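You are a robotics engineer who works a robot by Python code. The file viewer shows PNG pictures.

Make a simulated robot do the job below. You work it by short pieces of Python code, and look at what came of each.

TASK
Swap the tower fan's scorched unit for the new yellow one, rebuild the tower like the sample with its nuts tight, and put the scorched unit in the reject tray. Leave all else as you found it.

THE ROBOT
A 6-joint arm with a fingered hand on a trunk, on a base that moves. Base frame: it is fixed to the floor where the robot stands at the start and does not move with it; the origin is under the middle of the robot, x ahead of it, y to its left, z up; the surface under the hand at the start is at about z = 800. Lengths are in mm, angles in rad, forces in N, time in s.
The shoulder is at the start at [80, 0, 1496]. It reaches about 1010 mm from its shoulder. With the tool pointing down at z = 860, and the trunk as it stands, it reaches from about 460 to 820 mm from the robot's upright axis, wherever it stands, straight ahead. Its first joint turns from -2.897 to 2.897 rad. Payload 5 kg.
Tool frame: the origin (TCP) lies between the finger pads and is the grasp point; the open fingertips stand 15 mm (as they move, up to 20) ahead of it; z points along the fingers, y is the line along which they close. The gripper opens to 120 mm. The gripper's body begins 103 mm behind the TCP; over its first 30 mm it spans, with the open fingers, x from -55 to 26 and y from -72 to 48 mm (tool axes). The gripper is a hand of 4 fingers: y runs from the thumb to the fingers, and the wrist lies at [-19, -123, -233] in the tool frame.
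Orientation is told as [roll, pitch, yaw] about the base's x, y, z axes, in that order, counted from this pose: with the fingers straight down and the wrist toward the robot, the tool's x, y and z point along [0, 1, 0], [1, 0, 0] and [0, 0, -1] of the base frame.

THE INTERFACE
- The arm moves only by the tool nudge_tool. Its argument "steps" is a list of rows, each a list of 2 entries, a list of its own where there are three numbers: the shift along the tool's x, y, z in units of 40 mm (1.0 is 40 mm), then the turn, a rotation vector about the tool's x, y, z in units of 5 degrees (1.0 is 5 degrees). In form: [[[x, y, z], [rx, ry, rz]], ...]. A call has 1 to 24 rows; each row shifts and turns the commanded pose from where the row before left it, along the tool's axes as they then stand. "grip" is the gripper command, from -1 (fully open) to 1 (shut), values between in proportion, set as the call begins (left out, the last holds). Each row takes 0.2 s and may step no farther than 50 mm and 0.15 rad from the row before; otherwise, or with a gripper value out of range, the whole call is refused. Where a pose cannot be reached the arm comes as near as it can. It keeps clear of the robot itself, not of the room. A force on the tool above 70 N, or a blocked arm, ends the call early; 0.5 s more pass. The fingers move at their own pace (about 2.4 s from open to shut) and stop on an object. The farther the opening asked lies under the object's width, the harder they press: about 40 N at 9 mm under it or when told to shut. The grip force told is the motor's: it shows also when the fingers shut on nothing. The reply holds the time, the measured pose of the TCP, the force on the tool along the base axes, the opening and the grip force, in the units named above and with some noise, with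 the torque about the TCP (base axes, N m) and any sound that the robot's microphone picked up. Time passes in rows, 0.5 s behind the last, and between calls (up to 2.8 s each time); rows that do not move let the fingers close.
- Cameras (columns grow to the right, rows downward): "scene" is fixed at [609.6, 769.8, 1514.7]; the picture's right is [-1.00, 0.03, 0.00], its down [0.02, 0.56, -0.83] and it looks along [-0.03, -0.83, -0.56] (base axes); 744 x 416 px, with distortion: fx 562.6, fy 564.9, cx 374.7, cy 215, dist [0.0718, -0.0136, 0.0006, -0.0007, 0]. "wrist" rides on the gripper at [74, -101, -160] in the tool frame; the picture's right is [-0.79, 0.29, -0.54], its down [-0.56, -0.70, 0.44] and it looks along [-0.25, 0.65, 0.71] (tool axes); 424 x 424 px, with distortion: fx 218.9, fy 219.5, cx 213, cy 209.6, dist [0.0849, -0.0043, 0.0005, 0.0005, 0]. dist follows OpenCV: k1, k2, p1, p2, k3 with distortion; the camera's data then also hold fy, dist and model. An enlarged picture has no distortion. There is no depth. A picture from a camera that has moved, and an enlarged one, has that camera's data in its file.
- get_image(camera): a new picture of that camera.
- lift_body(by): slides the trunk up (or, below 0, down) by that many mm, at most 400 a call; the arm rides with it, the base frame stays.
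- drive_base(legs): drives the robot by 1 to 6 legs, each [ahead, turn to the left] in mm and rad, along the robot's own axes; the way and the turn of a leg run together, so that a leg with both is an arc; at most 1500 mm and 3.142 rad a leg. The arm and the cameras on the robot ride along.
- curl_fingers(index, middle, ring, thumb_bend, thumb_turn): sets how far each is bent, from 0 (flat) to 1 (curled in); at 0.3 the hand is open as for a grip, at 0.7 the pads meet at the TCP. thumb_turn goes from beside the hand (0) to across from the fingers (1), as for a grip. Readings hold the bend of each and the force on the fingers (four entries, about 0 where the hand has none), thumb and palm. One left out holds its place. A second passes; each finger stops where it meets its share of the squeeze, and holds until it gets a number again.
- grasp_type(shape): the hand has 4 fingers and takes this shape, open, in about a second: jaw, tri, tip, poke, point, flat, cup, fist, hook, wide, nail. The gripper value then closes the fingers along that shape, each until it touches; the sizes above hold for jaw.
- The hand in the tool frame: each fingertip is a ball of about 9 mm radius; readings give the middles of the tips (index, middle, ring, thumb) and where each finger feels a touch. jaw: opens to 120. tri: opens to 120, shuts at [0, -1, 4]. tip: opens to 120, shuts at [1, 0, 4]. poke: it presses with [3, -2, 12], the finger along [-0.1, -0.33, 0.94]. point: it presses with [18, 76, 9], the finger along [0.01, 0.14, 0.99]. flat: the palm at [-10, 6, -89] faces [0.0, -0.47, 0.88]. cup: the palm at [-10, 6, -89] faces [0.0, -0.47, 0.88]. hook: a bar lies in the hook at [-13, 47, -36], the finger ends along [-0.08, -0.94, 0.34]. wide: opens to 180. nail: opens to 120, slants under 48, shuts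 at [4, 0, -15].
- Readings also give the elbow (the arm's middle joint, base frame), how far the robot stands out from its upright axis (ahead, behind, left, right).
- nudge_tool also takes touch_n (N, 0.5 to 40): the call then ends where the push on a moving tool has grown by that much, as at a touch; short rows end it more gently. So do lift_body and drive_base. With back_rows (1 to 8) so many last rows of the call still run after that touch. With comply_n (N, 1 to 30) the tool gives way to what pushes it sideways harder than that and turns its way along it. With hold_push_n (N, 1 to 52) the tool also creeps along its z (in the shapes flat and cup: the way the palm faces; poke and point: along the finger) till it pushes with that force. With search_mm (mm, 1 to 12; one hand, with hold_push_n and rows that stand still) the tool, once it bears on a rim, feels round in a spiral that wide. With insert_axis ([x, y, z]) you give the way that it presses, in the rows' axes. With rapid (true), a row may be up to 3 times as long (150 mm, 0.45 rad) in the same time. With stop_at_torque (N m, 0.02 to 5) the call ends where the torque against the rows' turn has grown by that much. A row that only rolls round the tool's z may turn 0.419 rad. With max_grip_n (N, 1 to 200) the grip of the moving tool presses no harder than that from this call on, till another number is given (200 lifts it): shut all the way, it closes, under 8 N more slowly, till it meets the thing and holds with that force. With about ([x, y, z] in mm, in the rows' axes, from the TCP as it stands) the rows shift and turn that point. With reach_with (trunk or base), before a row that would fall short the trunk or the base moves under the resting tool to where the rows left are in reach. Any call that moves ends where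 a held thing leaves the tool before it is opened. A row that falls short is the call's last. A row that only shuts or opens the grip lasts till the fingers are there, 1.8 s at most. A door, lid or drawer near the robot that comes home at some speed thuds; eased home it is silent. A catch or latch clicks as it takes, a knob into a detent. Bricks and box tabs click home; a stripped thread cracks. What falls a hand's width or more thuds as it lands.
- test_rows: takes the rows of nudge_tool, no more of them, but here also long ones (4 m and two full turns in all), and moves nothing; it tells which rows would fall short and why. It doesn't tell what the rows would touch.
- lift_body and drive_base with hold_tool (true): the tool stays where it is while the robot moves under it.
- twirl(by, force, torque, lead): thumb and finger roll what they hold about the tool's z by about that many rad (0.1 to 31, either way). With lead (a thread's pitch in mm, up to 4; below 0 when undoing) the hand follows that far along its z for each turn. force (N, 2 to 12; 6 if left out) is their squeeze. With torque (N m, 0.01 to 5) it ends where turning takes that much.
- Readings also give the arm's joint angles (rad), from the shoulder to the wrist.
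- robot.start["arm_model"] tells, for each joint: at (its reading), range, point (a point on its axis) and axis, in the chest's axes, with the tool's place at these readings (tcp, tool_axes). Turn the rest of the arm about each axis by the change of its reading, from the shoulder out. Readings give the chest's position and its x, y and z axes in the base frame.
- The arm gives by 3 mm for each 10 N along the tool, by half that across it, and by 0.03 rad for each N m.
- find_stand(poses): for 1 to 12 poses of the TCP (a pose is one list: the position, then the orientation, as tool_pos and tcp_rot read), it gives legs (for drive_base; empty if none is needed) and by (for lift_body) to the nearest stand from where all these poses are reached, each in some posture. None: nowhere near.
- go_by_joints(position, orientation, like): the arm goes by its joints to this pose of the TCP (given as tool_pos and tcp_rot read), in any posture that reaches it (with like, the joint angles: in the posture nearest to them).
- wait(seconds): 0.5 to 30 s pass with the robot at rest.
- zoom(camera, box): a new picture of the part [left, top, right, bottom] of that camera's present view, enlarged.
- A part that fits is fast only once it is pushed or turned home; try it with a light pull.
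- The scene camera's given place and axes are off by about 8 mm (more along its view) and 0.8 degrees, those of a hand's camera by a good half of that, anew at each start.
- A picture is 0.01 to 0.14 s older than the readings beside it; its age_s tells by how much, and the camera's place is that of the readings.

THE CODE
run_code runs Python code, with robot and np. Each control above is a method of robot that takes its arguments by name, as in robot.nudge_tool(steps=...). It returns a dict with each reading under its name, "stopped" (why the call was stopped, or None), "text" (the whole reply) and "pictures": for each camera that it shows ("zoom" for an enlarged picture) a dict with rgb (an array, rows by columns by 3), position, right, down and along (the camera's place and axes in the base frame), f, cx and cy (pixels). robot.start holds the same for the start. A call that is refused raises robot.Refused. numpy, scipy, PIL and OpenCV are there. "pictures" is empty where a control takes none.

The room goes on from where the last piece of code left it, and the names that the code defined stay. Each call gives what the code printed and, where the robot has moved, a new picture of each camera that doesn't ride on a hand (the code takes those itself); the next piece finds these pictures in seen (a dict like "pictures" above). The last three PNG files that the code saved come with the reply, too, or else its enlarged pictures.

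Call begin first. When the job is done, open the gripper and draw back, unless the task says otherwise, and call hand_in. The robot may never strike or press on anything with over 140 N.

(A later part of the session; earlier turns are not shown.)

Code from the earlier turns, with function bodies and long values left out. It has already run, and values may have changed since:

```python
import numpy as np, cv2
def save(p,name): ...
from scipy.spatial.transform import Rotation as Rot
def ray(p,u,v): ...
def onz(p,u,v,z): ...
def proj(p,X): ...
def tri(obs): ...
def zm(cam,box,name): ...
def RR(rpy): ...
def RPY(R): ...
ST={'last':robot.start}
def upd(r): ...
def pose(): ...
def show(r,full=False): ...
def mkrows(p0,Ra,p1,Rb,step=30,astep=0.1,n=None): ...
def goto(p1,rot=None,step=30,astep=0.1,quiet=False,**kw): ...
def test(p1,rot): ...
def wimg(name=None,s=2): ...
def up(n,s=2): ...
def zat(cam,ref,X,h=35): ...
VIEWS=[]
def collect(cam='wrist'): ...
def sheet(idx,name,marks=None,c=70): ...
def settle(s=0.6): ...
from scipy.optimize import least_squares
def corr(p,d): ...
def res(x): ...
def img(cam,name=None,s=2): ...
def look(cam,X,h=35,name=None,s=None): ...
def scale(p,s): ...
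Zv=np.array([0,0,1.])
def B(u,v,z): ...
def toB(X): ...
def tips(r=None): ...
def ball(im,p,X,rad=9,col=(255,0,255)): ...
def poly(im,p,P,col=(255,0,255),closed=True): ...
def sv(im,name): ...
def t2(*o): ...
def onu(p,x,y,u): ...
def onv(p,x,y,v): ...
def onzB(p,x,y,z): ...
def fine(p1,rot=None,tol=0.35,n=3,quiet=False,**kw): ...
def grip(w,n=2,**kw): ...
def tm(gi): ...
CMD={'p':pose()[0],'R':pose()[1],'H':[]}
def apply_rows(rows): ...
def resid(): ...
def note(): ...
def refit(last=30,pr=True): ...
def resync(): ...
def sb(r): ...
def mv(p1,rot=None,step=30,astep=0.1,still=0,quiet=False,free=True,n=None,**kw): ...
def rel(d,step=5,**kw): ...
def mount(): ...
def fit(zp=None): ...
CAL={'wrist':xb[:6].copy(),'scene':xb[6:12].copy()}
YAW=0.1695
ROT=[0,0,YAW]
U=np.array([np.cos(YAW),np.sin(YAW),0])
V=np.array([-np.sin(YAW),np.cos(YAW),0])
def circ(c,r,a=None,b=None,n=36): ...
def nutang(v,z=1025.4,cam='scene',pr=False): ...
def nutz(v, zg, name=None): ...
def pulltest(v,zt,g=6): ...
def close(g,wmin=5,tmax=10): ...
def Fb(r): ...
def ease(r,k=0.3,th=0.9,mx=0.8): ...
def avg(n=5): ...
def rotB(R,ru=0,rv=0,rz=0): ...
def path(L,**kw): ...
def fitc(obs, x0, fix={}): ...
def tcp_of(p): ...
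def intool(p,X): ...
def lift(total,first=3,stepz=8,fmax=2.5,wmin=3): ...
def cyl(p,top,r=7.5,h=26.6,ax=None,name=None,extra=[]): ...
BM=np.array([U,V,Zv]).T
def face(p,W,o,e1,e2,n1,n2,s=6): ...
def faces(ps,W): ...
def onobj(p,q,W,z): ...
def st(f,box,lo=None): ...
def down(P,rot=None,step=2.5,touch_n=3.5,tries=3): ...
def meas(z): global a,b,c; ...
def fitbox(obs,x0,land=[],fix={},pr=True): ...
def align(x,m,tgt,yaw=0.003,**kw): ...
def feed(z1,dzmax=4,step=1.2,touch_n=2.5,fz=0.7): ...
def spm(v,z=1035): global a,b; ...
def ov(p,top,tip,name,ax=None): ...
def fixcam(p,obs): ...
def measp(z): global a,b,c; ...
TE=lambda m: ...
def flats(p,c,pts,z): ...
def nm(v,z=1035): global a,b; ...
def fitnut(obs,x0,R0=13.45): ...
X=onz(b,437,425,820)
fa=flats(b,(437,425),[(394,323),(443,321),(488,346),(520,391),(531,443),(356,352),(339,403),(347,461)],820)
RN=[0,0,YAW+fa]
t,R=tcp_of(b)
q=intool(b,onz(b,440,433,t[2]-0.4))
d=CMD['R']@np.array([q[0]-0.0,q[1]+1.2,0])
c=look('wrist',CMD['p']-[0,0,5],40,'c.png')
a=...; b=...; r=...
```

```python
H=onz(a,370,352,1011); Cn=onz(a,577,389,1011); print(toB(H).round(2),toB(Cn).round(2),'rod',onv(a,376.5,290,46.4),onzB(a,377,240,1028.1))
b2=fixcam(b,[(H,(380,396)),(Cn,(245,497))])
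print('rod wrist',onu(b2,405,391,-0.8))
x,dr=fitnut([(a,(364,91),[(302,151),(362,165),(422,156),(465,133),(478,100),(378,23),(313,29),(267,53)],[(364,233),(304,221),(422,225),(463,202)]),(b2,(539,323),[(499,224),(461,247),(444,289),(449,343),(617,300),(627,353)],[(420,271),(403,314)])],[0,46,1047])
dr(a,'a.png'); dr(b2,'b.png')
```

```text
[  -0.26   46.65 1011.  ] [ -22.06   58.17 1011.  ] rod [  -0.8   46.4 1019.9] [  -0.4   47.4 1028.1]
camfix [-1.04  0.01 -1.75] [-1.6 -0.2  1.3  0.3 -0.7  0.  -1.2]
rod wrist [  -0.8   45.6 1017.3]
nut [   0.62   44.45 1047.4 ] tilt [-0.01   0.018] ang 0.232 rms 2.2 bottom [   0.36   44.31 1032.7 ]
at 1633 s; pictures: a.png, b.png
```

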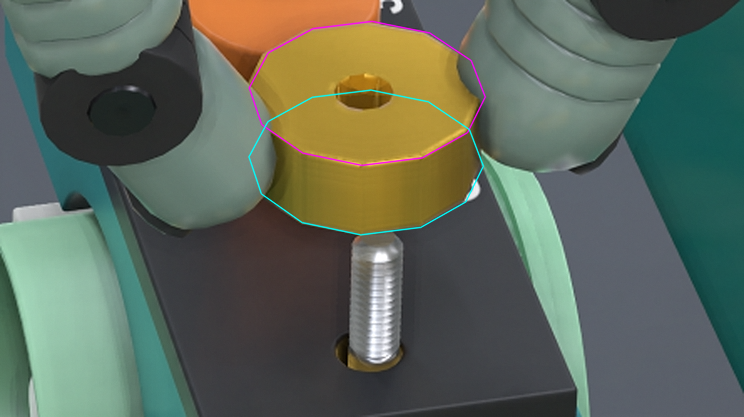

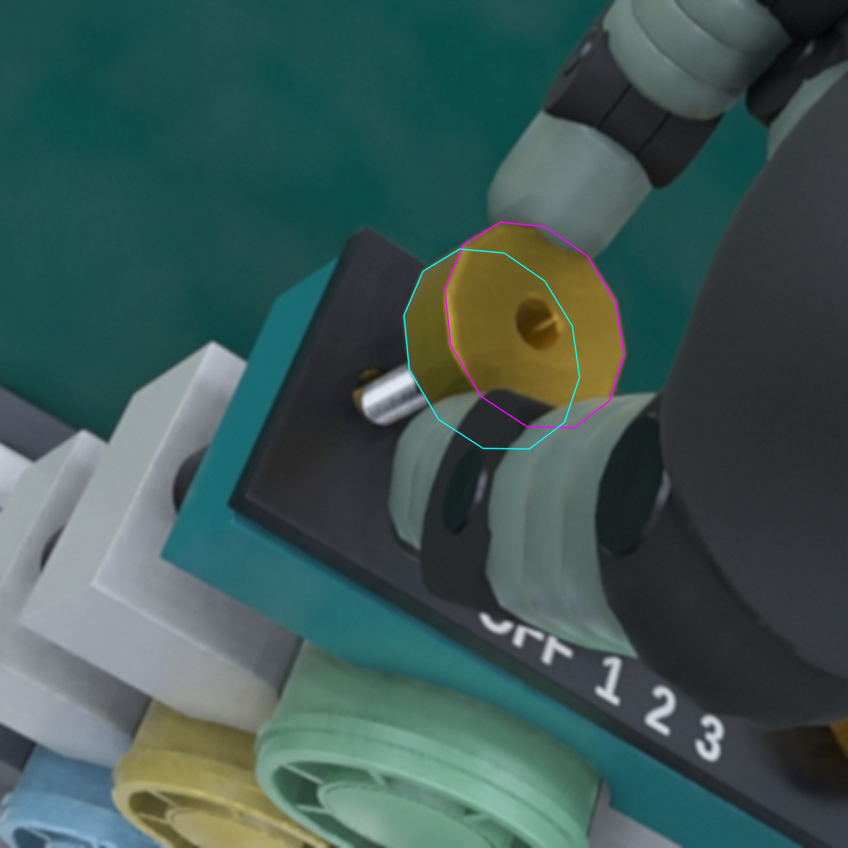

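```python
r=mv(CMD['p']-1.4*U+1.5*V-3*Zv,rotB(CMD['R'],ru=0.008,rv=-0.012),step=1,still=3,free=False)
settle(0.5)
a=look('scene',B(0,46.5,1032),17,'a.png'); b=look('wrist',B(-5,42,1022),40,'b.png')
```

```text
t 1634.4 cmd [   0.6   47.5 1044. ] err [-0.2 -1.2  1. ] [-0.005  0.002 -0.001] F [-0.  -0.2 -0.6] T [0.01 0.03 0.  ] w 24.8 gf 5.1
at 1635 s; pictures: scene, a.png, b.png
```

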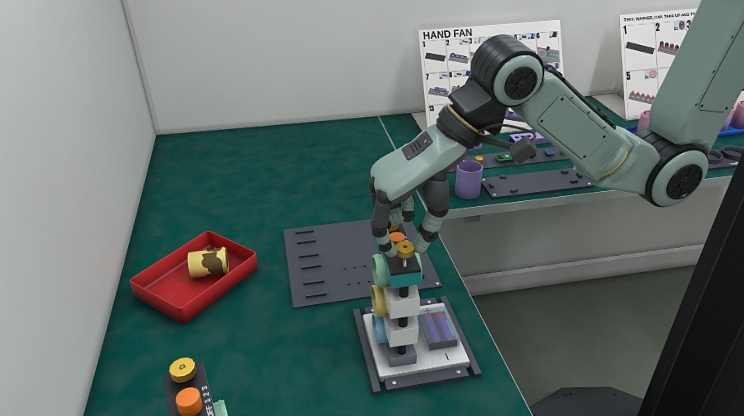

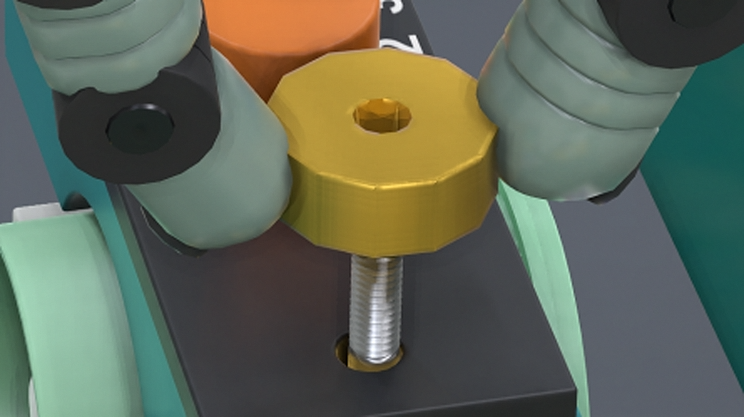

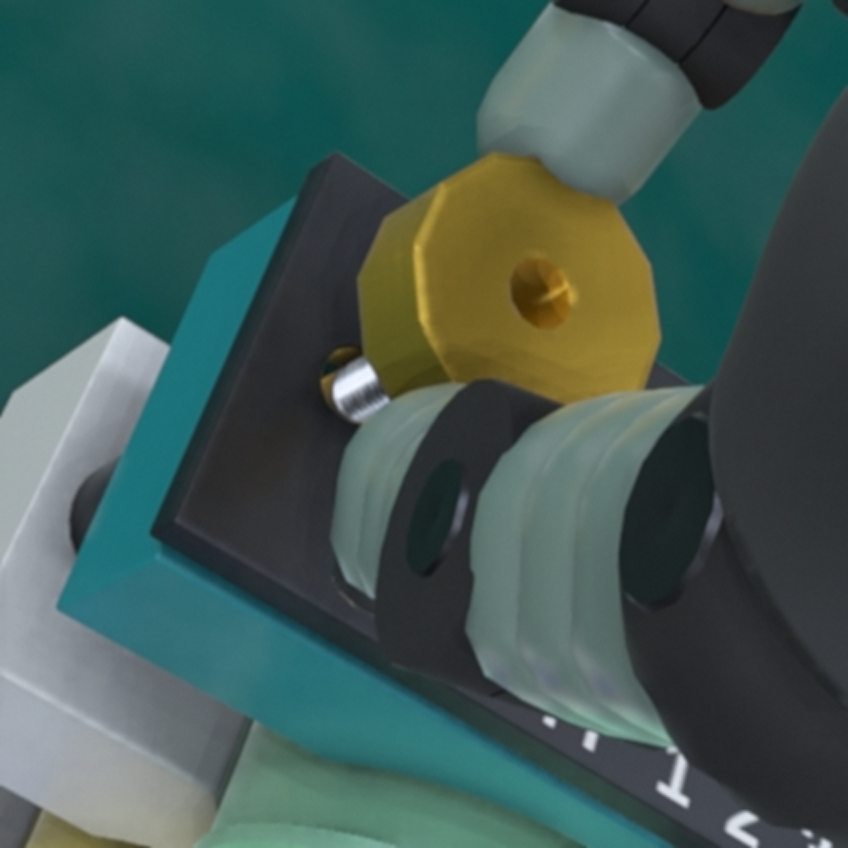

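```python
def fitnut2(sa,sw,land,x0,R0=13.45):
    def pts(x,dz=0):
        Rm=BM@Rot.from_rotvec([x[3],x[4],0]).as_matrix()
        return [B(*x[:3])+Rm@np.array([R0*np.cos(x[5]+k*np.pi/6),R0*np.sin(x[5]+k*np.pi/6),dz]) for k in range(12)]
    def f(x):
        out=[]; w=corr(sw[0],x[6:12])
        for p,c_,vs,bs in (sa,(w,)+tuple(sw[1:])):
            out+=list(proj(p,B(*x[:3]))-c_)
            for L,dz in((vs,0),(bs,-10)):
                Q=np.array([proj(p,X) for X in pts(x,dz)])
                for q in L: out+=list(Q[np.linalg.norm(Q-q,axis=1).argmin()]-q)
        for X,q in land: out+=list(1.5*(proj(w,X)-q))
        out=[o/2 for o in out]+list(x[6:12]/[1.2,1.2,1.2,.002,.002,.002])
        return np.array(out)
    s=least_squares(f,np.r_[x0,0,0,0.22,np.zeros(6)],x_scale='jac'); x=s.x
    sd=np.sqrt(np.diag(np.linalg.inv(s.jac.T@s.jac)))
    ax=BM@Rot.from_rotvec([x[3],x[4],0]).as_matrix()@[0,0,1.]
    print('nut',x[:3].round(2),'sd',sd[:3].round(2),'tilt',x[3:5].round(3),'rms',(2*s.fun).std().round(1),'bottom',toB(B(*x[:3])-14.7*ax).round(2),'cam',x[6:9].round(1))
    return x,corr(sw[0],x[6:12])
x,w=fitnut2((a,(382,116),[(320,174),(379,188),(439,180),(483,157),(496,125),(396,48),(331,52),(283,77)],[(381,257),(320,245),(438,250),(481,228)]),(b,(542,293),[(494,153),(442,183),(415,243),(421,322),(652,263),(662,338)],[(386,216),(358,277)]),[(H,(351,381)),(Cn,(174,519))],[-1,46,1044])
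print('rod wrist',onu(w,370,385,-0.8),onu(w,370,385,-0.5))
```

```text
nut [  -1.22   45.68 1044.59] sd [0.07 0.13 0.13] tilt [0.012 0.001] rms 1.8 bottom [  -1.23   45.85 1029.89] cam [-0.9  1.7  1.1]
rod wrist [  -0.8   45.5 1012.9] [  -0.5   45.3 1012.4]
at 1635 s; pictures: none, as the robot has not moved
```

```python
r=rel([0.15,0,-0.8],step=0.5,still=2,free=False)
r=feed(1036,dzmax=1.2,step=0.6,touch_n=2.0,fz=0.6)
print(r['finger forces'],r.get('touch'))
a=look('scene',B(0,46.5,1032),17,'a.png'); b=look('wrist',B(-5,42,1022),40,'b.png')
```

```text
t 1635.8 cmd [   0.8   47.5 1043.2] err [0.8 0.5 0.2] [-0.005  0.002 -0.001] F [ 0.1  0.3 -0.6] T [0.01 0.03 0.02] w 24.8 gf 5.6 
t 1637.0 cmd [   0.8   47.5 1042. ] err [-0.4  0.3  0.1] [-0.005  0.002 -0.001] F [-0.2  0.3 -0.8] T [0.01 0.02 0.  ] w 24.3 gf 5.1 
t 1638.2 cmd [   0.8   47.5 1040.8] err [ 1.5 -1.  -0.9] [-0.005  0.002 -0.001] F [ 0.5  0.2 -0.6] T [ 0.04  0.   -0.01] w 24.3 gf 4.9 
t 1639.5 cmd [   0.8   47.5 1039.6] err [ 1.7 -0.9 -0.2] [-0.005  0.002 -0.001] F [-0.2 -0.4 -0.5] T [-0.01  0.   -0.01] w 24.3 gf 4.5 
t 1640.9 cmd [   0.8   47.5 1038.4] err [ 0.5 -1.   0.4] [-0.005  0.002 -0.001] F [ 0.1  0.2 -0.6] T [0.01 0.02 0.01] w 24.3 gf 4.8 
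t 1642.1 cmd [   0.8   47.5 1037.2] err [ 0.6 -0.8  0.1] [-0.005  0.002 -0.001] F [-0.1 -0.3 -0.2] T [ 0.02 -0.02 -0.01] w 25.7 gf 3.9 
t 1643.1 cmd [   0.8   47.5 1036. ] err [ 0.5 -1.5  0.4] [-0.005  0.002 -0.001] F [-0.8 -0.  -0.5] T [ 0.01 -0.04 -0.01] w 25.8 gf 4.7 
[3.5, 0.0, 0.0, 0.0, 3.6, 0.0] [[1.1, 13.1, 3.9], None, None, [0.7, -12.2, 3.0]]
at 1643 s; pictures: scene, a.png, b.png
```

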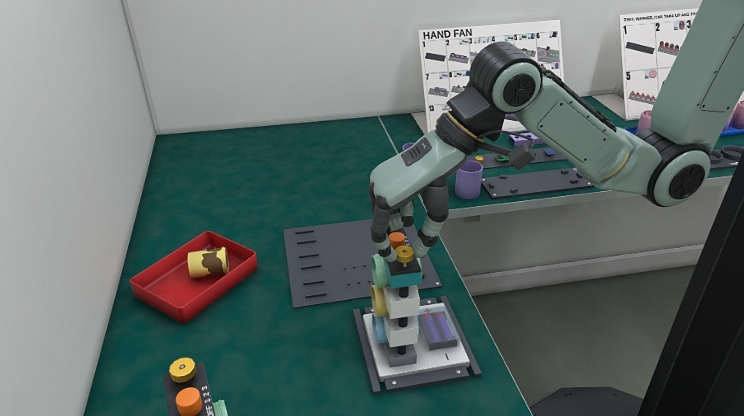

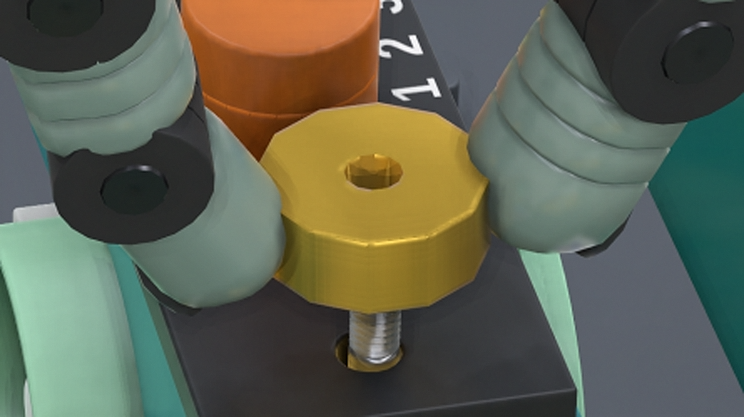

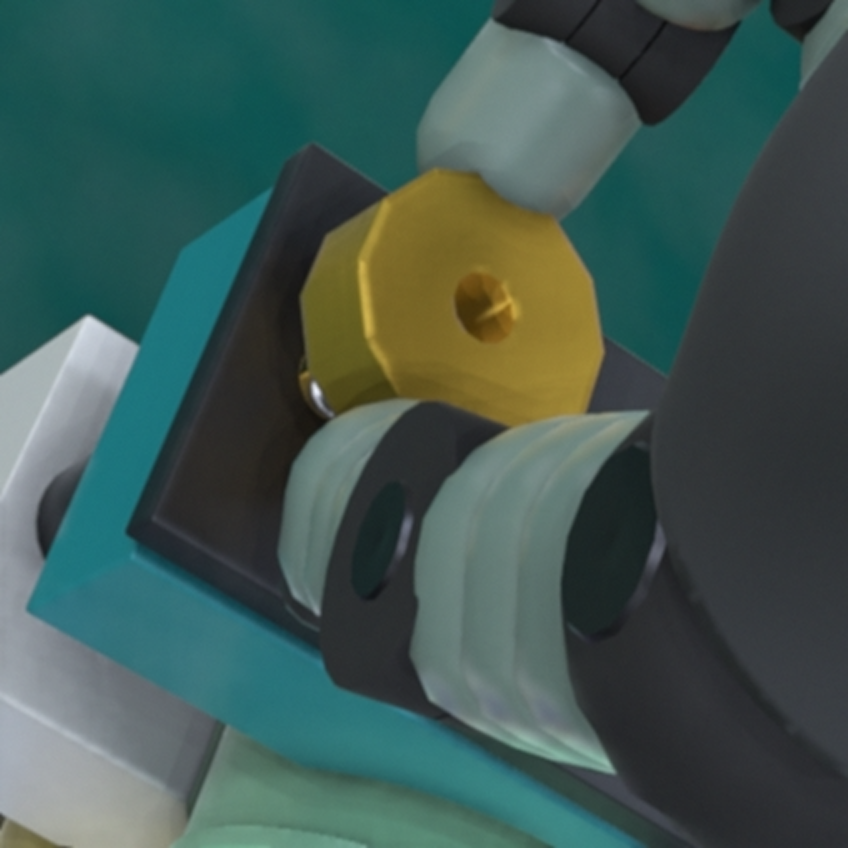

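```python
r=rel([-0.4,0,-1.5],step=0.8,still=2,free=False)
for k in range(3):
    r=feed(1027.8,dzmax=1.0,step=0.5,touch_n=2.5,fz=0.7)
    if Fb(r)[2]>0.7 or CMD['p'][2]<1027.9: break
print(avg(2),nutz(46,1029.5))
if CMD['p'][2]<1030.5:
    r=upd(robot.twirl(by=6.28,force=5)); print(r['fingers rolled'],r['stopped'],r['width']); sb(r)
    z=nutz(46,1028,'c.png'); print(z)
    if z[1]<1019.6:
        rel([0,0,1027.3-CMD['p'][2]],step=0.7,still=1,free=False)
        r=upd(robot.twirl(by=6.28,force=5)); print(r['fingers rolled'],r['stopped'],r['width']); sb(r)
        z=nutz(46,1027,'c.png'); print(z)
a=look('scene',B(0,46.5,1025),17,'a.png')
```

```text
t 1644.0 cmd [   0.4   47.5 1034.5] err [ 0.2  0.3 -0.7] [-0.005  0.002 -0.001] F [ 0.1  0.  -0.3] T [0.01 0.03 0.01] w 25.8 gf 4.9 
t 1645.0 cmd [   0.4   47.5 1033.5] err [0.2 0.3 0.3] [-0.005  0.002 -0.001] F [ 0.6  0.2 -0.4] T [0.01 0.02 0.04] w 25.8 gf 4.5 
t 1646.0 cmd [   0.4   47.5 1032.5] err [0.3 0.2 1. ] [-0.005  0.002 -0.001] F [ 0.2 -0.1 -0.3] T [-0.01 -0.02  0.01] w 25.8 gf 5.1 
t 1647.2 cmd [   0.4   47.5 1031.5] err [-0.1  0.6  1.5] [-0.005  0.002 -0.001] F [ 0.2 -0.2 -0.7] T [ 0.02  0.04 -0.02] w 25.8 gf 5.6 
t 1648.2 cmd [   0.4   47.5 1030.5] err [-0.5  1.6  0.9] [-0.005  0.002 -0.001] F [ 0.   0.4 -0.5] T [-0.01 -0.03 -0.01] w 25.4 gf 4.9 
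t 1649.2 cmd [   0.4   47.5 1029.5] err [ 1.  -0.8 -0.3] [-0.006  0.004 -0.   ] F [ 0.4 -0.2 -1. ] T [ 0.01  0.02 -0.02] w 23.7 gf 5.5 
t 1650.2 cmd [   0.4   47.5 1028.5] err [ 0.5 -1.2  0.5] [-0.005  0.002 -0.001] F [ 1.5  0.8 -0.3] T [ 0.01 -0.01  0.01] w 23.4 gf 4.7 
t 1651.4 cmd [   0.4   47.5 1028.4] err [ 0.6 -0.9  0.4] [-0.005  0.002 -0.001] F [ 0.1 -0.7  0.8] T [ 0.    0.01 -0.01] w 23.2 gf 4.7 STOP stopped in row 3: the force on the tool changed by as much as was asked; the commanded pose now lies on the row's line, as far along as the tool got
HALT
(array([-0.06,  0.15,  1.16]), array([0.002, 0.04 , 0.   ])) (np.float64(1029.22), np.float64(1019.24))
6.336 None 24.9
t 1673.4 cmd [   0.4   47.5 1028.4] err [ 0.9 -0.4  1.1] [-0.005  0.002 -0.001] F [ 0.  -0.4 -0.8] T [-0.03  0.01  0.04] w 24.9 gf 0.0 
(np.float64(1027.71), np.float64(1018.63))
t 1674.1 cmd [   0.4   47.5 1027.3] err [-0.1 -0.4  1.3] [-0.005  0.002 -0.001] F [-0.1  0.1  0.2] T [0.01 0.02 0.01] w 29.4 gf 0.0 
6.266 None 25.5
t 1696.6 cmd [   0.4   47.5 1027.3] err [ 0.4 -0.2  0.4] [-0.005  0.002 -0.001] F [0.6 0.3 0.1] T [ 0.02 -0.01  0.03] w 25.5 gf 0.0 
(np.float64(1026.5), np.float64(1017.42))
at 1697 s; pictures: scene, c.png, a.png
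```

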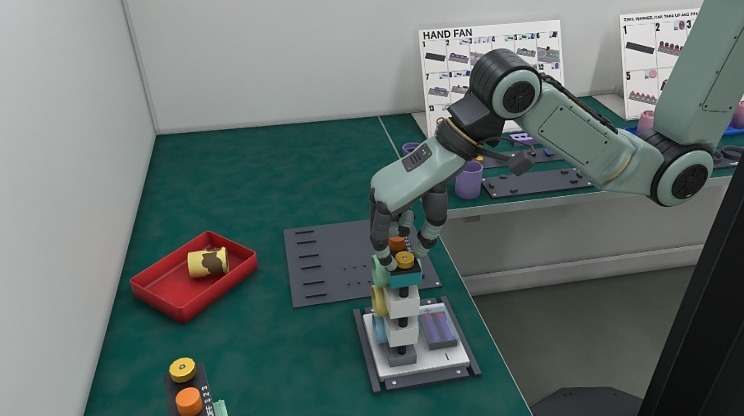

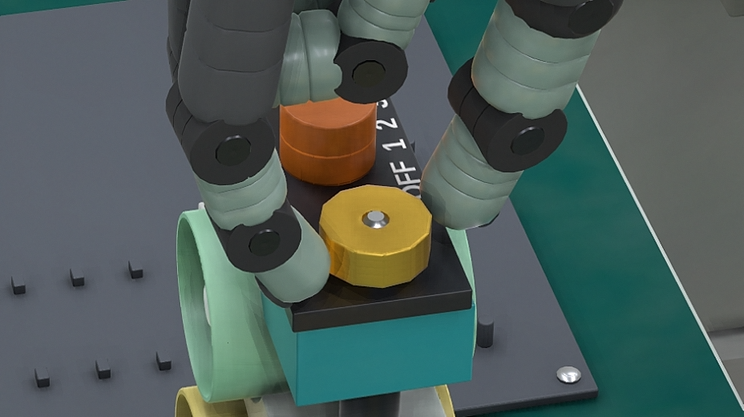

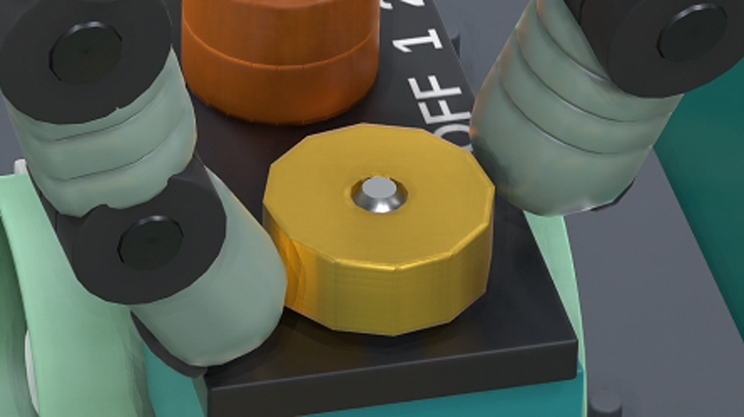

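```python
rel([0,0,-0.5],step=0.5,still=1,free=False)
for k in range(2):
    r=upd(robot.twirl(by=2.8,force=5)); print(r['fingers rolled'],r['stopped'],r['width']); sb(r)
    z=nutz(46,1026,'c.png'); print(z)
    if r['stopped']: break
a=look('scene',B(0,46.5,1025),17,'a.png')
```

```text
t 1697.4 cmd [   0.4   47.5 1026.8] err [ 0.4 -0.1  0.9] [-0.005  0.002 -0.001] F [ 0.2 -0.5  0.2] T [-0.03  0.01 -0.01] w 31.5 gf 0.2 
2.793 None 26.3
t 1710.5 cmd [   0.4   47.5 1026.8] err [0.3 0.2 0.4] [-0.005  0.002 -0.001] F [ 1.8 -0.8  0. ] T [0. 0. 0.] w 26.3 gf 0.0 
(np.float64(1026.2), np.float64(1016.81))
2.758 None 22.8
t 1723.3 cmd [   0.4   47.5 1026.8] err [0.5 0.2 0.5] [-0.005  0.002 -0.001] F [0.1 0.  0.4] T [ 0.02 -0.03 -0.03] w 22.8 gf 0.1 
(np.float64(1025.59), np.float64(1016.51))
at 1723 s; pictures: scene, c.png, a.png
```

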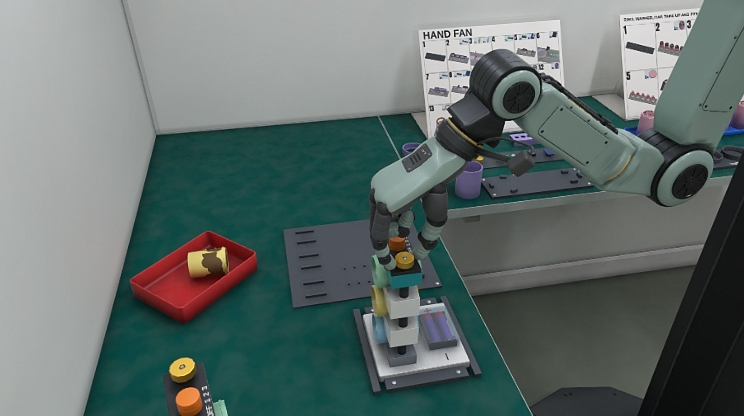

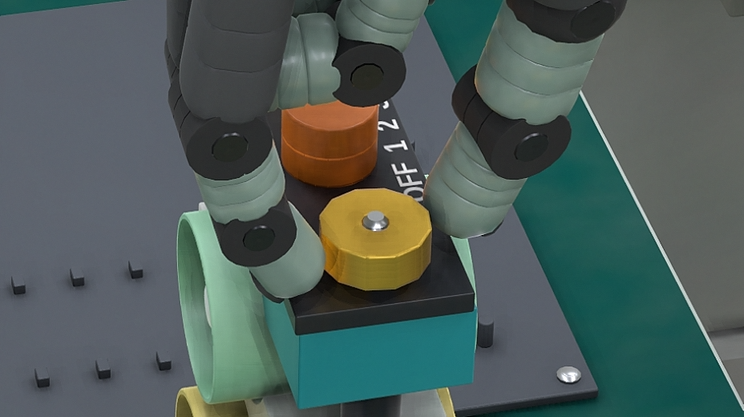

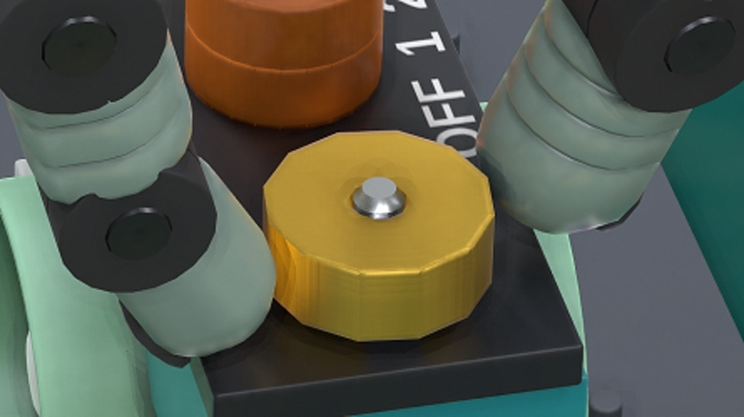

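```python
def Tz(n=3):
    return np.mean([settle(0.5)['wrist_torque'][2] for i in range(n)])
def wturn(v,y0,y1,g=18,dy=0.08,tmax=0.2):
    grip(36,n=3,max_grip_n=g)
    mv(CMD['p'],[0,0,YAW+y0],still=2,free=False)
    T0=Tz(4)
    r=close(g); ims=[nutang(v)]
    y=y0; hi=0
    while y>y1+1e-3:
        y=max(y1,y-dy); d=ease(r)
        r=mv(CMD['p']+d[0]*U+d[1]*V,[0,0,YAW+y],still=1,free=False,quiet=True)
        T=Tz(2)-T0; r=ST['last']
        snd=[l for l in r['text'].split('\n') if 'sound' in l or 'crack' in l]
        print('yaw %.2f T %.3f'%(y,T),'F',Fb(r).round(1),'w',r['width'],'tips x',r['fingertips'][0][0],r['fingertips'][3][0],snd); ims.append(nutang(v))
        if T>tmax or r['stopped'] or snd: break
    ims=ims[:1]+ims[-9:] if len(ims)>10 else ims+[ims[-1]*0]*(10-len(ims))
    sv(np.vstack([np.hstack(ims[:5]),np.hstack(ims[5:10])]),'a.png')
    return y
y=wturn(46,0.55,-0.55,tmax=0.16)
print(nutz(46,1025.5,'c.png'))
```

```text
t 1724.6 cmd [   0.4   47.5 1026.8] err [0.4 0.2 0.5] [-0.005  0.002 -0.001] F [-0.1  0.1 -0.1] T [ 0.01 -0.01 -0.03] w 31.8 gf 0.1 
t 1726.4 cmd [   0.4   47.5 1026.8] err [ 0.2 -0.1  0.5] [ 0.    -0.    -0.001] F [ 0.1 -0.2  0.2] T [ 0.01 -0.    0.04] w 32.2 gf 0.0 
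t 1730.7 cmd [   0.4   47.5 1026.8] err [ 1.9  0.6 -0.8] [-0.003  0.    -0.001] F [3.1 1.3 0.2] T [ 0.05 -0.08  0.  ] w 18.6 gf 18.6 
 ff [18.0, 0.0, 0.0, 0.0, 14.6, 0.0] tips [[1.6, 19.0, 4.8], [-10.9, -3.2, -69.7], [-32.7, -5.5, -76.8], [-0.4, -19.6, 3.2]] touch [[2.5, 13.9, 4.9], None, None, [-2.1, -12.7, 2.7]]
yaw 0.47 T 0.020 F [0.5 1.  0. ] w 18.6 tips x 1.6 -1.1 []
yaw 0.39 T 0.040 F [ 2.8 -0.2  0.1] w 17.2 tips x 2.0 0.5 []
yaw 0.31 T 0.035 F [ 1.9 -1.6 -0.1] w 17.1 tips x 2.0 0.5 []
yaw 0.23 T 0.015 F [-2.  -0.6  0.2] w 17.2 tips x 2.1 1.4 []
yaw 0.15 T 0.045 F [-0.6 -0.8  0.2] w 17.3 tips x 2.1 1.7 []
yaw 0.07 T 0.010 F [-0.5 -0.   0.2] w 17.4 tips x 1.8 0.8 []
yaw -0.01 T 0.035 F [ 1.3  0.7 -0.3] w 17.4 tips x 1.8 0.8 []
yaw -0.09 T 0.050 F [-0.2 -0.  -0.1] w 17.5 tips x 1.8 -0.2 []
yaw -0.17 T 0.045 F [-0.8  0.1  0. ] w 17.5 tips x 1.8 -0.2 []
yaw -0.25 T 0.050 F [-0.2 -0.3 -0.2] w 17.5 tips x 1.8 -0.2 []
yaw -0.33 T 0.065 F [-1.1 -0.2 -0.3] w 17.5 tips x 1.8 0.6 []
yaw -0.41 T 0.065 F [-0.3  0.4 -0.1] w 17.5 tips x 1.8 0.6 []
yaw -0.49 T 0.065 F [-0.6  0.7  0.2] w 17.4 tips x 1.8 0.6 []
yaw -0.55 T 0.070 F [-0.7  0.9 -0.3] w 17.4 tips x 1.8 0.6 []
(np.float64(1025.59), np.float64(1016.21))
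at 1757 s; pictures: scene, a.png, c.png
```

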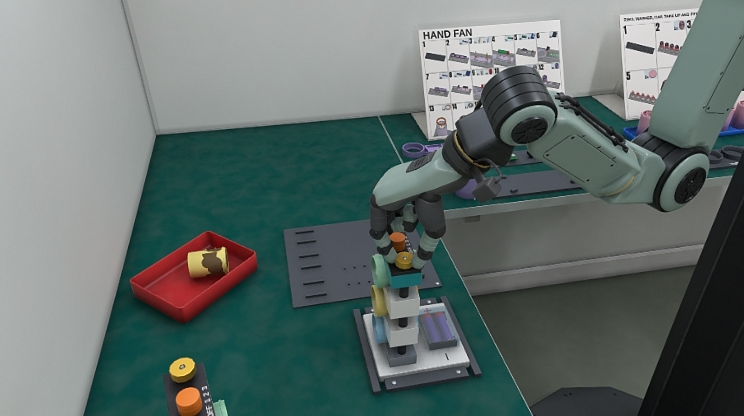

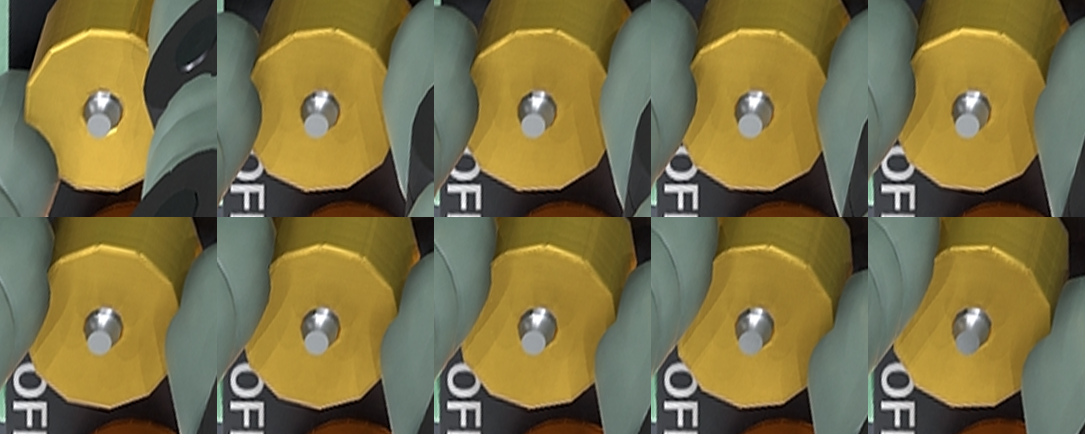

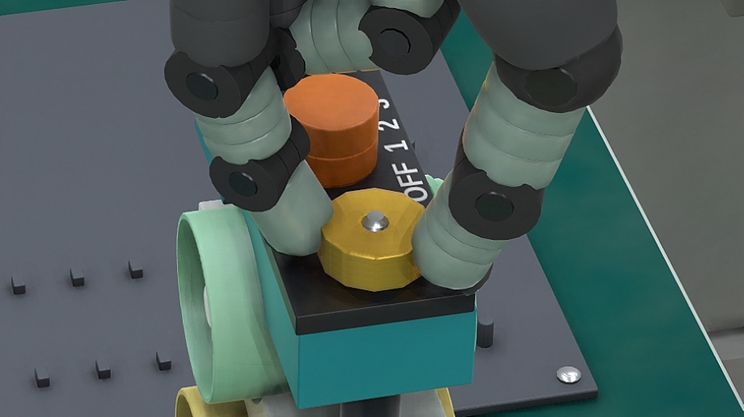

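```python
y=wturn(46,0.5,-0.55,tmax=0.17)
print(nutz(46,1025.5,'c.png'))
```

```text
t 1758.9 cmd [   2.    47.7 1026.8] err [0.3 0.1 1. ] [-0.004  0.004 -0.001] F [-0.2  0.4 -0.4] T [-0.01 -0.01  0.  ] w 37.3 gf 0.0 
t 1761.6 cmd [   2.    47.7 1026.8] err [ 0.8 -0.7  0.8] [-0.011 -0.     0.003] F [0.2 0.2 0. ] T [ 0.01 -0.02  0.  ] w 37.3 gf 0.0 
t 1765.9 cmd [   2.    47.7 1026.8] err [ 0.3 -0.8  0.2] [-0.01   0.001 -0.001] F [-1.3 -2.   0.2] T [ 0.01  0.02 -0.02] w 22.4 gf 17.7 
 ff [14.2, 0.1, 0.0, 0.1, 16.3, 0.1] tips [[1.4, 19.7, 5.1], [-11.4, -4.2, -68.5], [-33.5, -5.7, -77.1], [0.0, -19.7, 2.9]] touch [[2.6, 14.5, 5.2], None, None, [0.9, -12.4, 2.2]]
yaw 0.42 T -0.022 F [-0.2 -1.4  0.3] w 23.3 tips x 2.3 -1.2 []
yaw 0.34 T -0.007 F [-0.3 -1.   0.1] w 22.6 tips x 1.1 -0.4 []
yaw 0.26 T 0.073 F [-0.4  0.3  0.2] w 22.3 tips x 1.1 -0.4 []
yaw 0.18 T 0.068 F [-0.1 -0.6 -0.1] w 22.3 tips x 1.1 -0.4 []
yaw 0.10 T 0.062 F [-0.7 -0.6 -0. ] w 22.2 tips x 1.1 -0.3 []
yaw 0.02 T 0.073 F [-1.7 -1.6 -0.1] w 21.9 tips x 1.1 -0.3 []
yaw -0.06 T 0.052 F [-0.9 -0.3 -0.3] w 21.9 tips x 1.1 -0.3 []
yaw -0.14 T 0.058 F [ 1.1 -0.6 -0.3] w 21.9 tips x 1.1 0.9 []
yaw -0.22 T 0.058 F [-1.4 -0.3  0.2] w 21.9 tips x 1.1 0.9 []
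yaw -0.30 T 0.077 F [-0.5  0.6  0. ] w 21.9 tips x 1.1 0.9 []
yaw -0.38 T 0.108 F [-0.4  2.3 -0.1] w 21.7 tips x 1.1 0.0 []
yaw -0.46 T 0.087 F [-0.5  0.6  0.4] w 21.7 tips x 1.1 0.0 []
yaw -0.54 T 0.092 F [-2.5  0.7 -0.1] w 21.4 tips x 0.4 -0.1 []
yaw -0.55 T 0.082 F [ 0.5 -0.6 -0.2] w 19.9 tips x 0.4 -0.4 []
(np.float64(1025.29), np.float64(1016.21))
at 1792 s; pictures: scene, a.png, c.png
```

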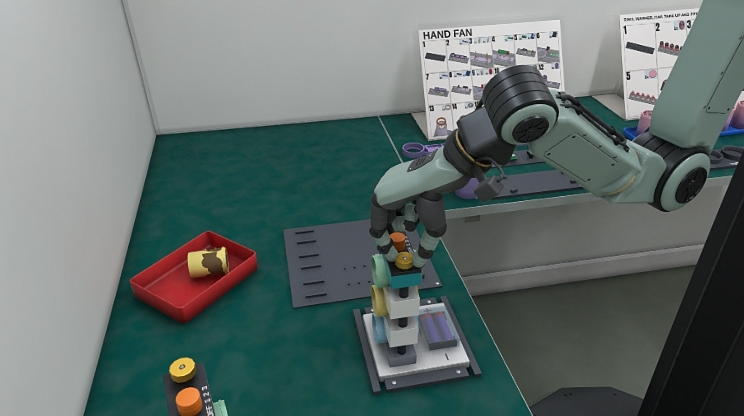

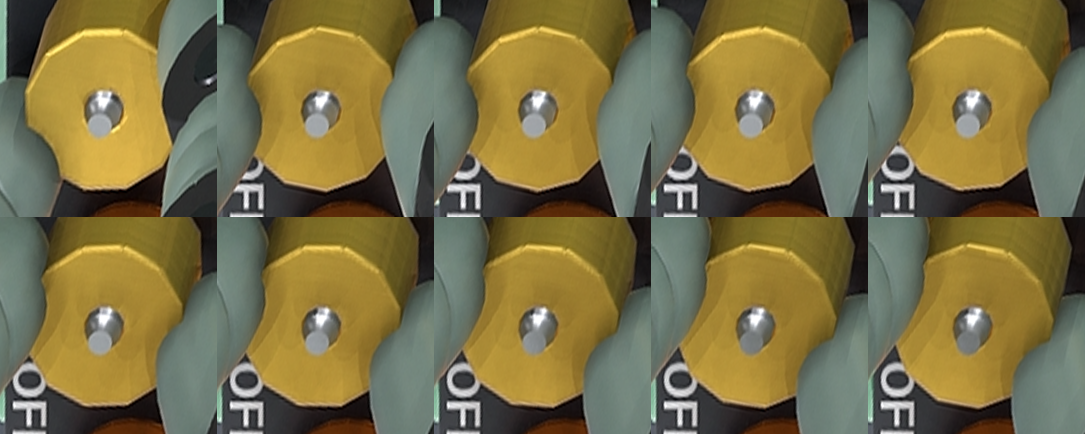

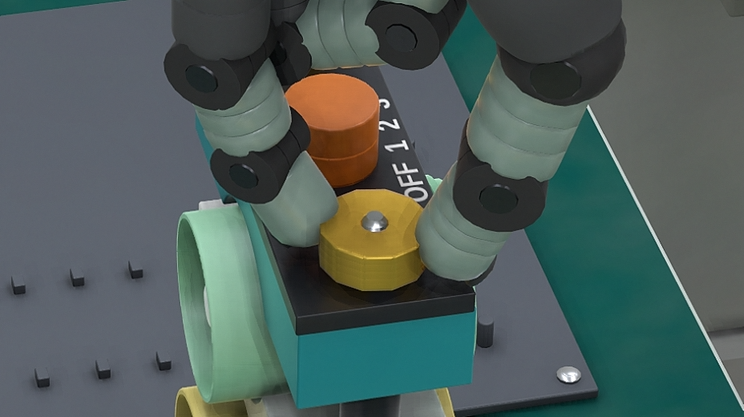

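```python
grip(36,n=3)
mv(B(1.6,47.3,1026.0),still=2,free=False)
y=wturn(46,0.5,-0.55,tmax=0.19)
print(nutz(46,1025.5,'c.png'))
```

```text
t 1794.0 cmd [   0.    46.6 1026.8] err [-0.5 -1.2  0.1] [-0.006  0.001  0.002] F [ 0.  -0.4 -0.1] T [-0.02 -0.02  0.03] w 36.0 gf 0.1 
t 1794.9 cmd [   1.6   47.3 1026. ] err [ 0.4 -0.8  1.2] [-0.006  0.001  0.002] F [ 0.  -0.2 -0.3] T [ 0.01 -0.   -0.01] w 36.2 gf 0.2 
t 1795.5 cmd [   1.6   47.3 1026. ] err [ 0.4 -0.9  1.2] [-0.006  0.001  0.002] F [ 0.3  0.  -0.1] T [-0.02  0.01  0.01] w 36.2 gf 0.1 
t 1798.8 cmd [   1.6   47.3 1026. ] err [ 1.5 -0.7 -1. ] [-0.011 -0.     0.001] F [ 0.2 -0.1  0. ] T [-0.01  0.    0.03] w 36.2 gf 0.0 
t 1803.3 cmd [   1.6   47.3 1026. ] err [ 1.8 -1.1 -1.4] [-0.01  -0.002 -0.001] F [ 1.1 -1.7 -0.4] T [ 0.04 -0.03 -0.07] w 22.3 gf 18.4 
 ff [15.0, 0.0, 0.0, 0.0, 15.1, 0.0] tips [[1.8, 20.1, 5.1], [-10.5, -2.7, -69.4], [-33.0, -4.5, -77.7], [0.8, -20.6, 3.6]] touch [[3.5, 12.9, 4.8], None, None, [-1.0, -12.8, 2.3]]
yaw 0.42 T -0.030 F [ 0.7 -0.  -0.1] w 22.1 tips x 3.1 1.1 []
yaw 0.34 T 0.030 F [-0.5  0.1 -0.4] w 21.8 tips x 3.1 0.4 []
yaw 0.26 T 0.060 F [ 1.3 -0.2 -0.3] w 21.8 tips x 3.1 0.2 []
yaw 0.18 T 0.070 F [-0.3 -0.5  0.3] w 21.8 tips x 3.1 1.8 []
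yaw 0.10 T 0.080 F [-0.6 -1.2 -0.7] w 21.7 tips x 2.3 1.7 []
yaw 0.02 T 0.080 F [-0.7 -0.2 -0.6] w 21.7 tips x 2.3 1.7 []
yaw -0.06 T 0.090 F [-1.7 -0.2  0. ] w 21.6 tips x 2.3 1.7 []
yaw -0.14 T 0.110 F [-1.1  0.1  0.3] w 21.6 tips x 2.3 1.5 []
yaw -0.22 T 0.100 F [-1.2  0.1  0.2] w 21.6 tips x 2.3 1.5 []
yaw -0.30 T 0.115 F [-0.3 -0.  -0.4] w 21.8 tips x 1.8 2.2 []
yaw -0.38 T 0.040 F [-0.5  0.4  0.2] w 21.7 tips x 1.8 2.2 []
yaw -0.46 T 0.090 F [ 0.   2.8 -0.1] w 21.7 tips x 1.8 0.9 []
yaw -0.54 T 0.085 F [ 0.5 -0.5  0.4] w 21.7 tips x 1.8 0.5 []
yaw -0.55 T 0.095 F [ 2.3 -0.6 -0.1] w 21.7 tips x 1.8 0.5 []
(np.float64(1025.29), np.float64(1016.21))
at 1829 s; pictures: scene, a.png, c.png
```

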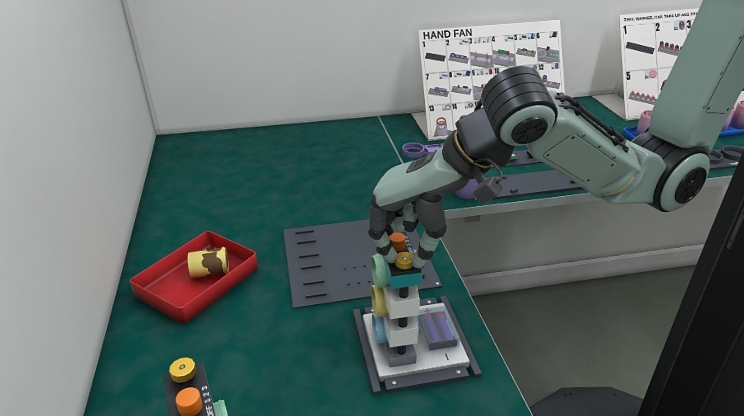

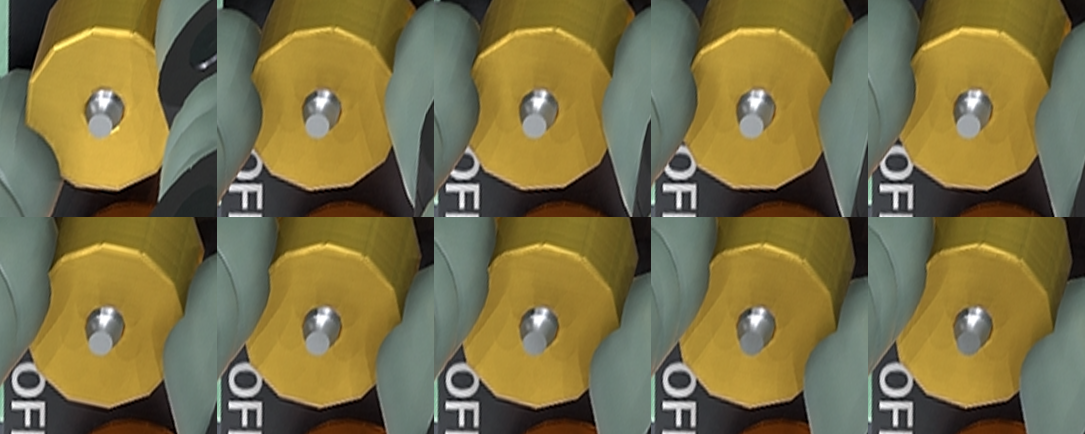

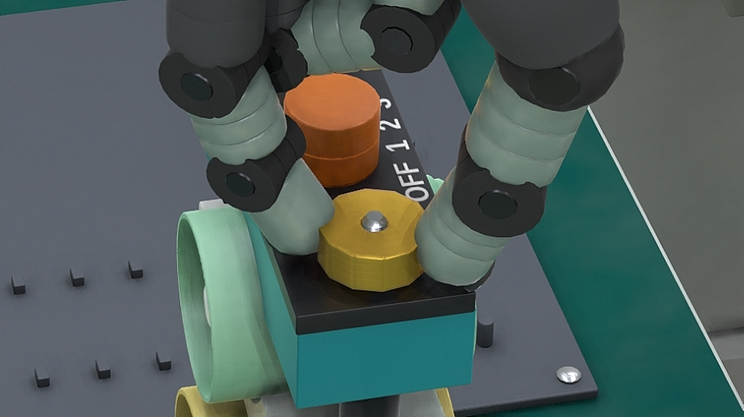

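```python
SND=[]
def upd(r):
    if 'tool_pos' in r: ST['last']=r
    for l in r.get('text','').split('\n'):
        if any(w in l for w in('sound','heard','click','thud','crack')): SND.append((r.get('time_s'),l)); print('SOUND',l)
    return r
grip(36,n=3)
mv(CMD['p'],[0,0,YAW-0.25],still=2,free=False)
import os,glob
fs=sorted(glob.glob('**/*.png',recursive=True),key=os.path.getmtime); print(len(fs),fs[:10],fs[-10:])
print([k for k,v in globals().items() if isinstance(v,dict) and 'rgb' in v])
print([(i,v[0],list(v[1].keys())) for i,v in enumerate(VIEWS)])
print(ST['last']['text'])
```

```text
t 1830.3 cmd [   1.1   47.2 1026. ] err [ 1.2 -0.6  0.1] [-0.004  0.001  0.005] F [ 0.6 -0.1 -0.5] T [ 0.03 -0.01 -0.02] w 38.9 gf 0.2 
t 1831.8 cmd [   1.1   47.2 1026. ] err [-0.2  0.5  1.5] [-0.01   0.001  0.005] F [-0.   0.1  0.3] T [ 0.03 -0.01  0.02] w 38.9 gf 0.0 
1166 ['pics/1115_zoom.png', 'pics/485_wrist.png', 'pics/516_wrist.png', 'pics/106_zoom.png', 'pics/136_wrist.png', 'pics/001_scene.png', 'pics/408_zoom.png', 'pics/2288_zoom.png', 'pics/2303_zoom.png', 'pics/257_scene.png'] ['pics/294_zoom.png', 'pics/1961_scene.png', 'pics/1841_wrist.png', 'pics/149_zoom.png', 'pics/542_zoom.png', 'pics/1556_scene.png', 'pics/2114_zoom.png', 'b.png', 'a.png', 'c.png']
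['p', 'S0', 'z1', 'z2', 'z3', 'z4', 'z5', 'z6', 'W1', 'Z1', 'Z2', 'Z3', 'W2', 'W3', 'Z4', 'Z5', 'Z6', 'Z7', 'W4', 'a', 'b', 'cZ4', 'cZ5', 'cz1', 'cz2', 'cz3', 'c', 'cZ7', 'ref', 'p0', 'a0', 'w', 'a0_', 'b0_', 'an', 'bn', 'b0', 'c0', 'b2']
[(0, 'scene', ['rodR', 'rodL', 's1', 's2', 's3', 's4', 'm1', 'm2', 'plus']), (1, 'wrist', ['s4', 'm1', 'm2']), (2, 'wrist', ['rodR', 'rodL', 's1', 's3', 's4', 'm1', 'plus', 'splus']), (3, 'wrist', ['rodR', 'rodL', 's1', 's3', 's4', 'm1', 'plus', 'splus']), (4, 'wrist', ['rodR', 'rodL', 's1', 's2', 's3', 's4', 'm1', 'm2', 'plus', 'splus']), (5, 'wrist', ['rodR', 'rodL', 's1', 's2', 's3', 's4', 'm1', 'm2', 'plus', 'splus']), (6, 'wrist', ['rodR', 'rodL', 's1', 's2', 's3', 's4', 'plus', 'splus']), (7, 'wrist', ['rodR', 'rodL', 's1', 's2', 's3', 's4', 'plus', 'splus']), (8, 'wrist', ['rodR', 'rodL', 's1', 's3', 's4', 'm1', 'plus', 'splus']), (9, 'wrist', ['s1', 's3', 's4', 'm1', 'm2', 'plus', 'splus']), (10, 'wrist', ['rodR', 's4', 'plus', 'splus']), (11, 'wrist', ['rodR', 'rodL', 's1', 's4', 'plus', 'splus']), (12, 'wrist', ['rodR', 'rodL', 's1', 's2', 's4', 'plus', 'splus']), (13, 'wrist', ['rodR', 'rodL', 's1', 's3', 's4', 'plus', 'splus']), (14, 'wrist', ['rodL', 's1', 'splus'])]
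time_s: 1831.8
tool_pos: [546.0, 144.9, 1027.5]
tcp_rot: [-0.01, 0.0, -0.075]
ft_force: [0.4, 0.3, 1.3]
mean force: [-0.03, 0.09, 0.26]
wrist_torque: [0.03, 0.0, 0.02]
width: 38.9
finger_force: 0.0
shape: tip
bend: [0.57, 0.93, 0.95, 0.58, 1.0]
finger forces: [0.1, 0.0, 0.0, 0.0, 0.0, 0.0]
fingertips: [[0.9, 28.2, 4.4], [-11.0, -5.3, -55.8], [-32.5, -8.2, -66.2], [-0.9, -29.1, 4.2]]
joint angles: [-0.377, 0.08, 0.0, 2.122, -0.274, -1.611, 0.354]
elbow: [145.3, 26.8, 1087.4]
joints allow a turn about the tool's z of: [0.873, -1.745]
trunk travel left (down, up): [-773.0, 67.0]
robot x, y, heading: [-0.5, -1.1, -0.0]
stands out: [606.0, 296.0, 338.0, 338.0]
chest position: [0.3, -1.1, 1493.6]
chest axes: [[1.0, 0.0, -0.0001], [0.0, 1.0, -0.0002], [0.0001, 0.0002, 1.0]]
at 1832 s; pictures: scene
```

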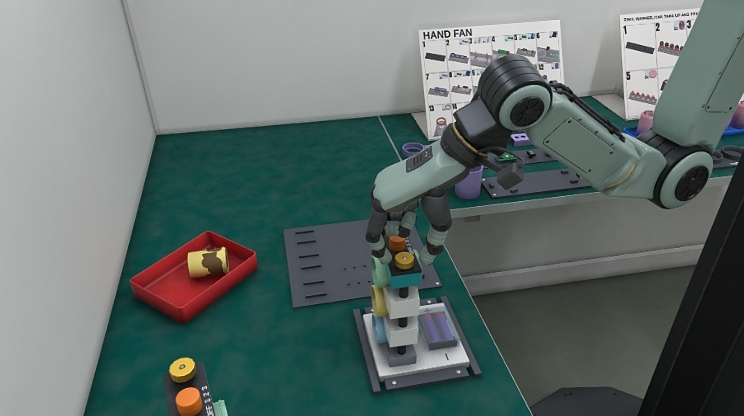

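```python
def same(ref,new):
    # resample new into ref's pixel grid (same camera)
    H_,W_=ref['rgb'].shape[:2]; xx,yy=np.meshgrid(np.arange(W_),np.arange(H_))
    D=ref['along']+((xx-ref['cx'])/ref['f'])[...,None]*ref['right']+((yy-ref['cy'])/ref['f'])[...,None]*ref['down']
    mx=(new['cx']+new['f']*(D@new['right'])/(D@new['along'])).astype(np.float32); my=(new['cy']+new['f']*(D@new['down'])/(D@new['along'])).astype(np.float32)
    return cv2.remap(new['rgb'],mx,my,cv2.INTER_CUBIC)
def cmpnut(name='a.png'):
    rows=[]
    for k,v in(('rodL',46),('rodR',-46)):
        ref=corr(VIEWS[0][1][k],CAL['scene']); new=look('scene',B(0,v,1022),12)
        rows.append(np.hstack([same(new,ref)[:,130:620],new['rgb'][:,130:620]]))
    sv(np.vstack(rows),name)
print(VIEWS[0][1]['rodL']['f'],VIEWS[0][1]['rodL']['rgb'].shape)
cmpnut()
```

```text
3348.8 (417, 744, 3)
at 1832 s; pictures: a.png
```

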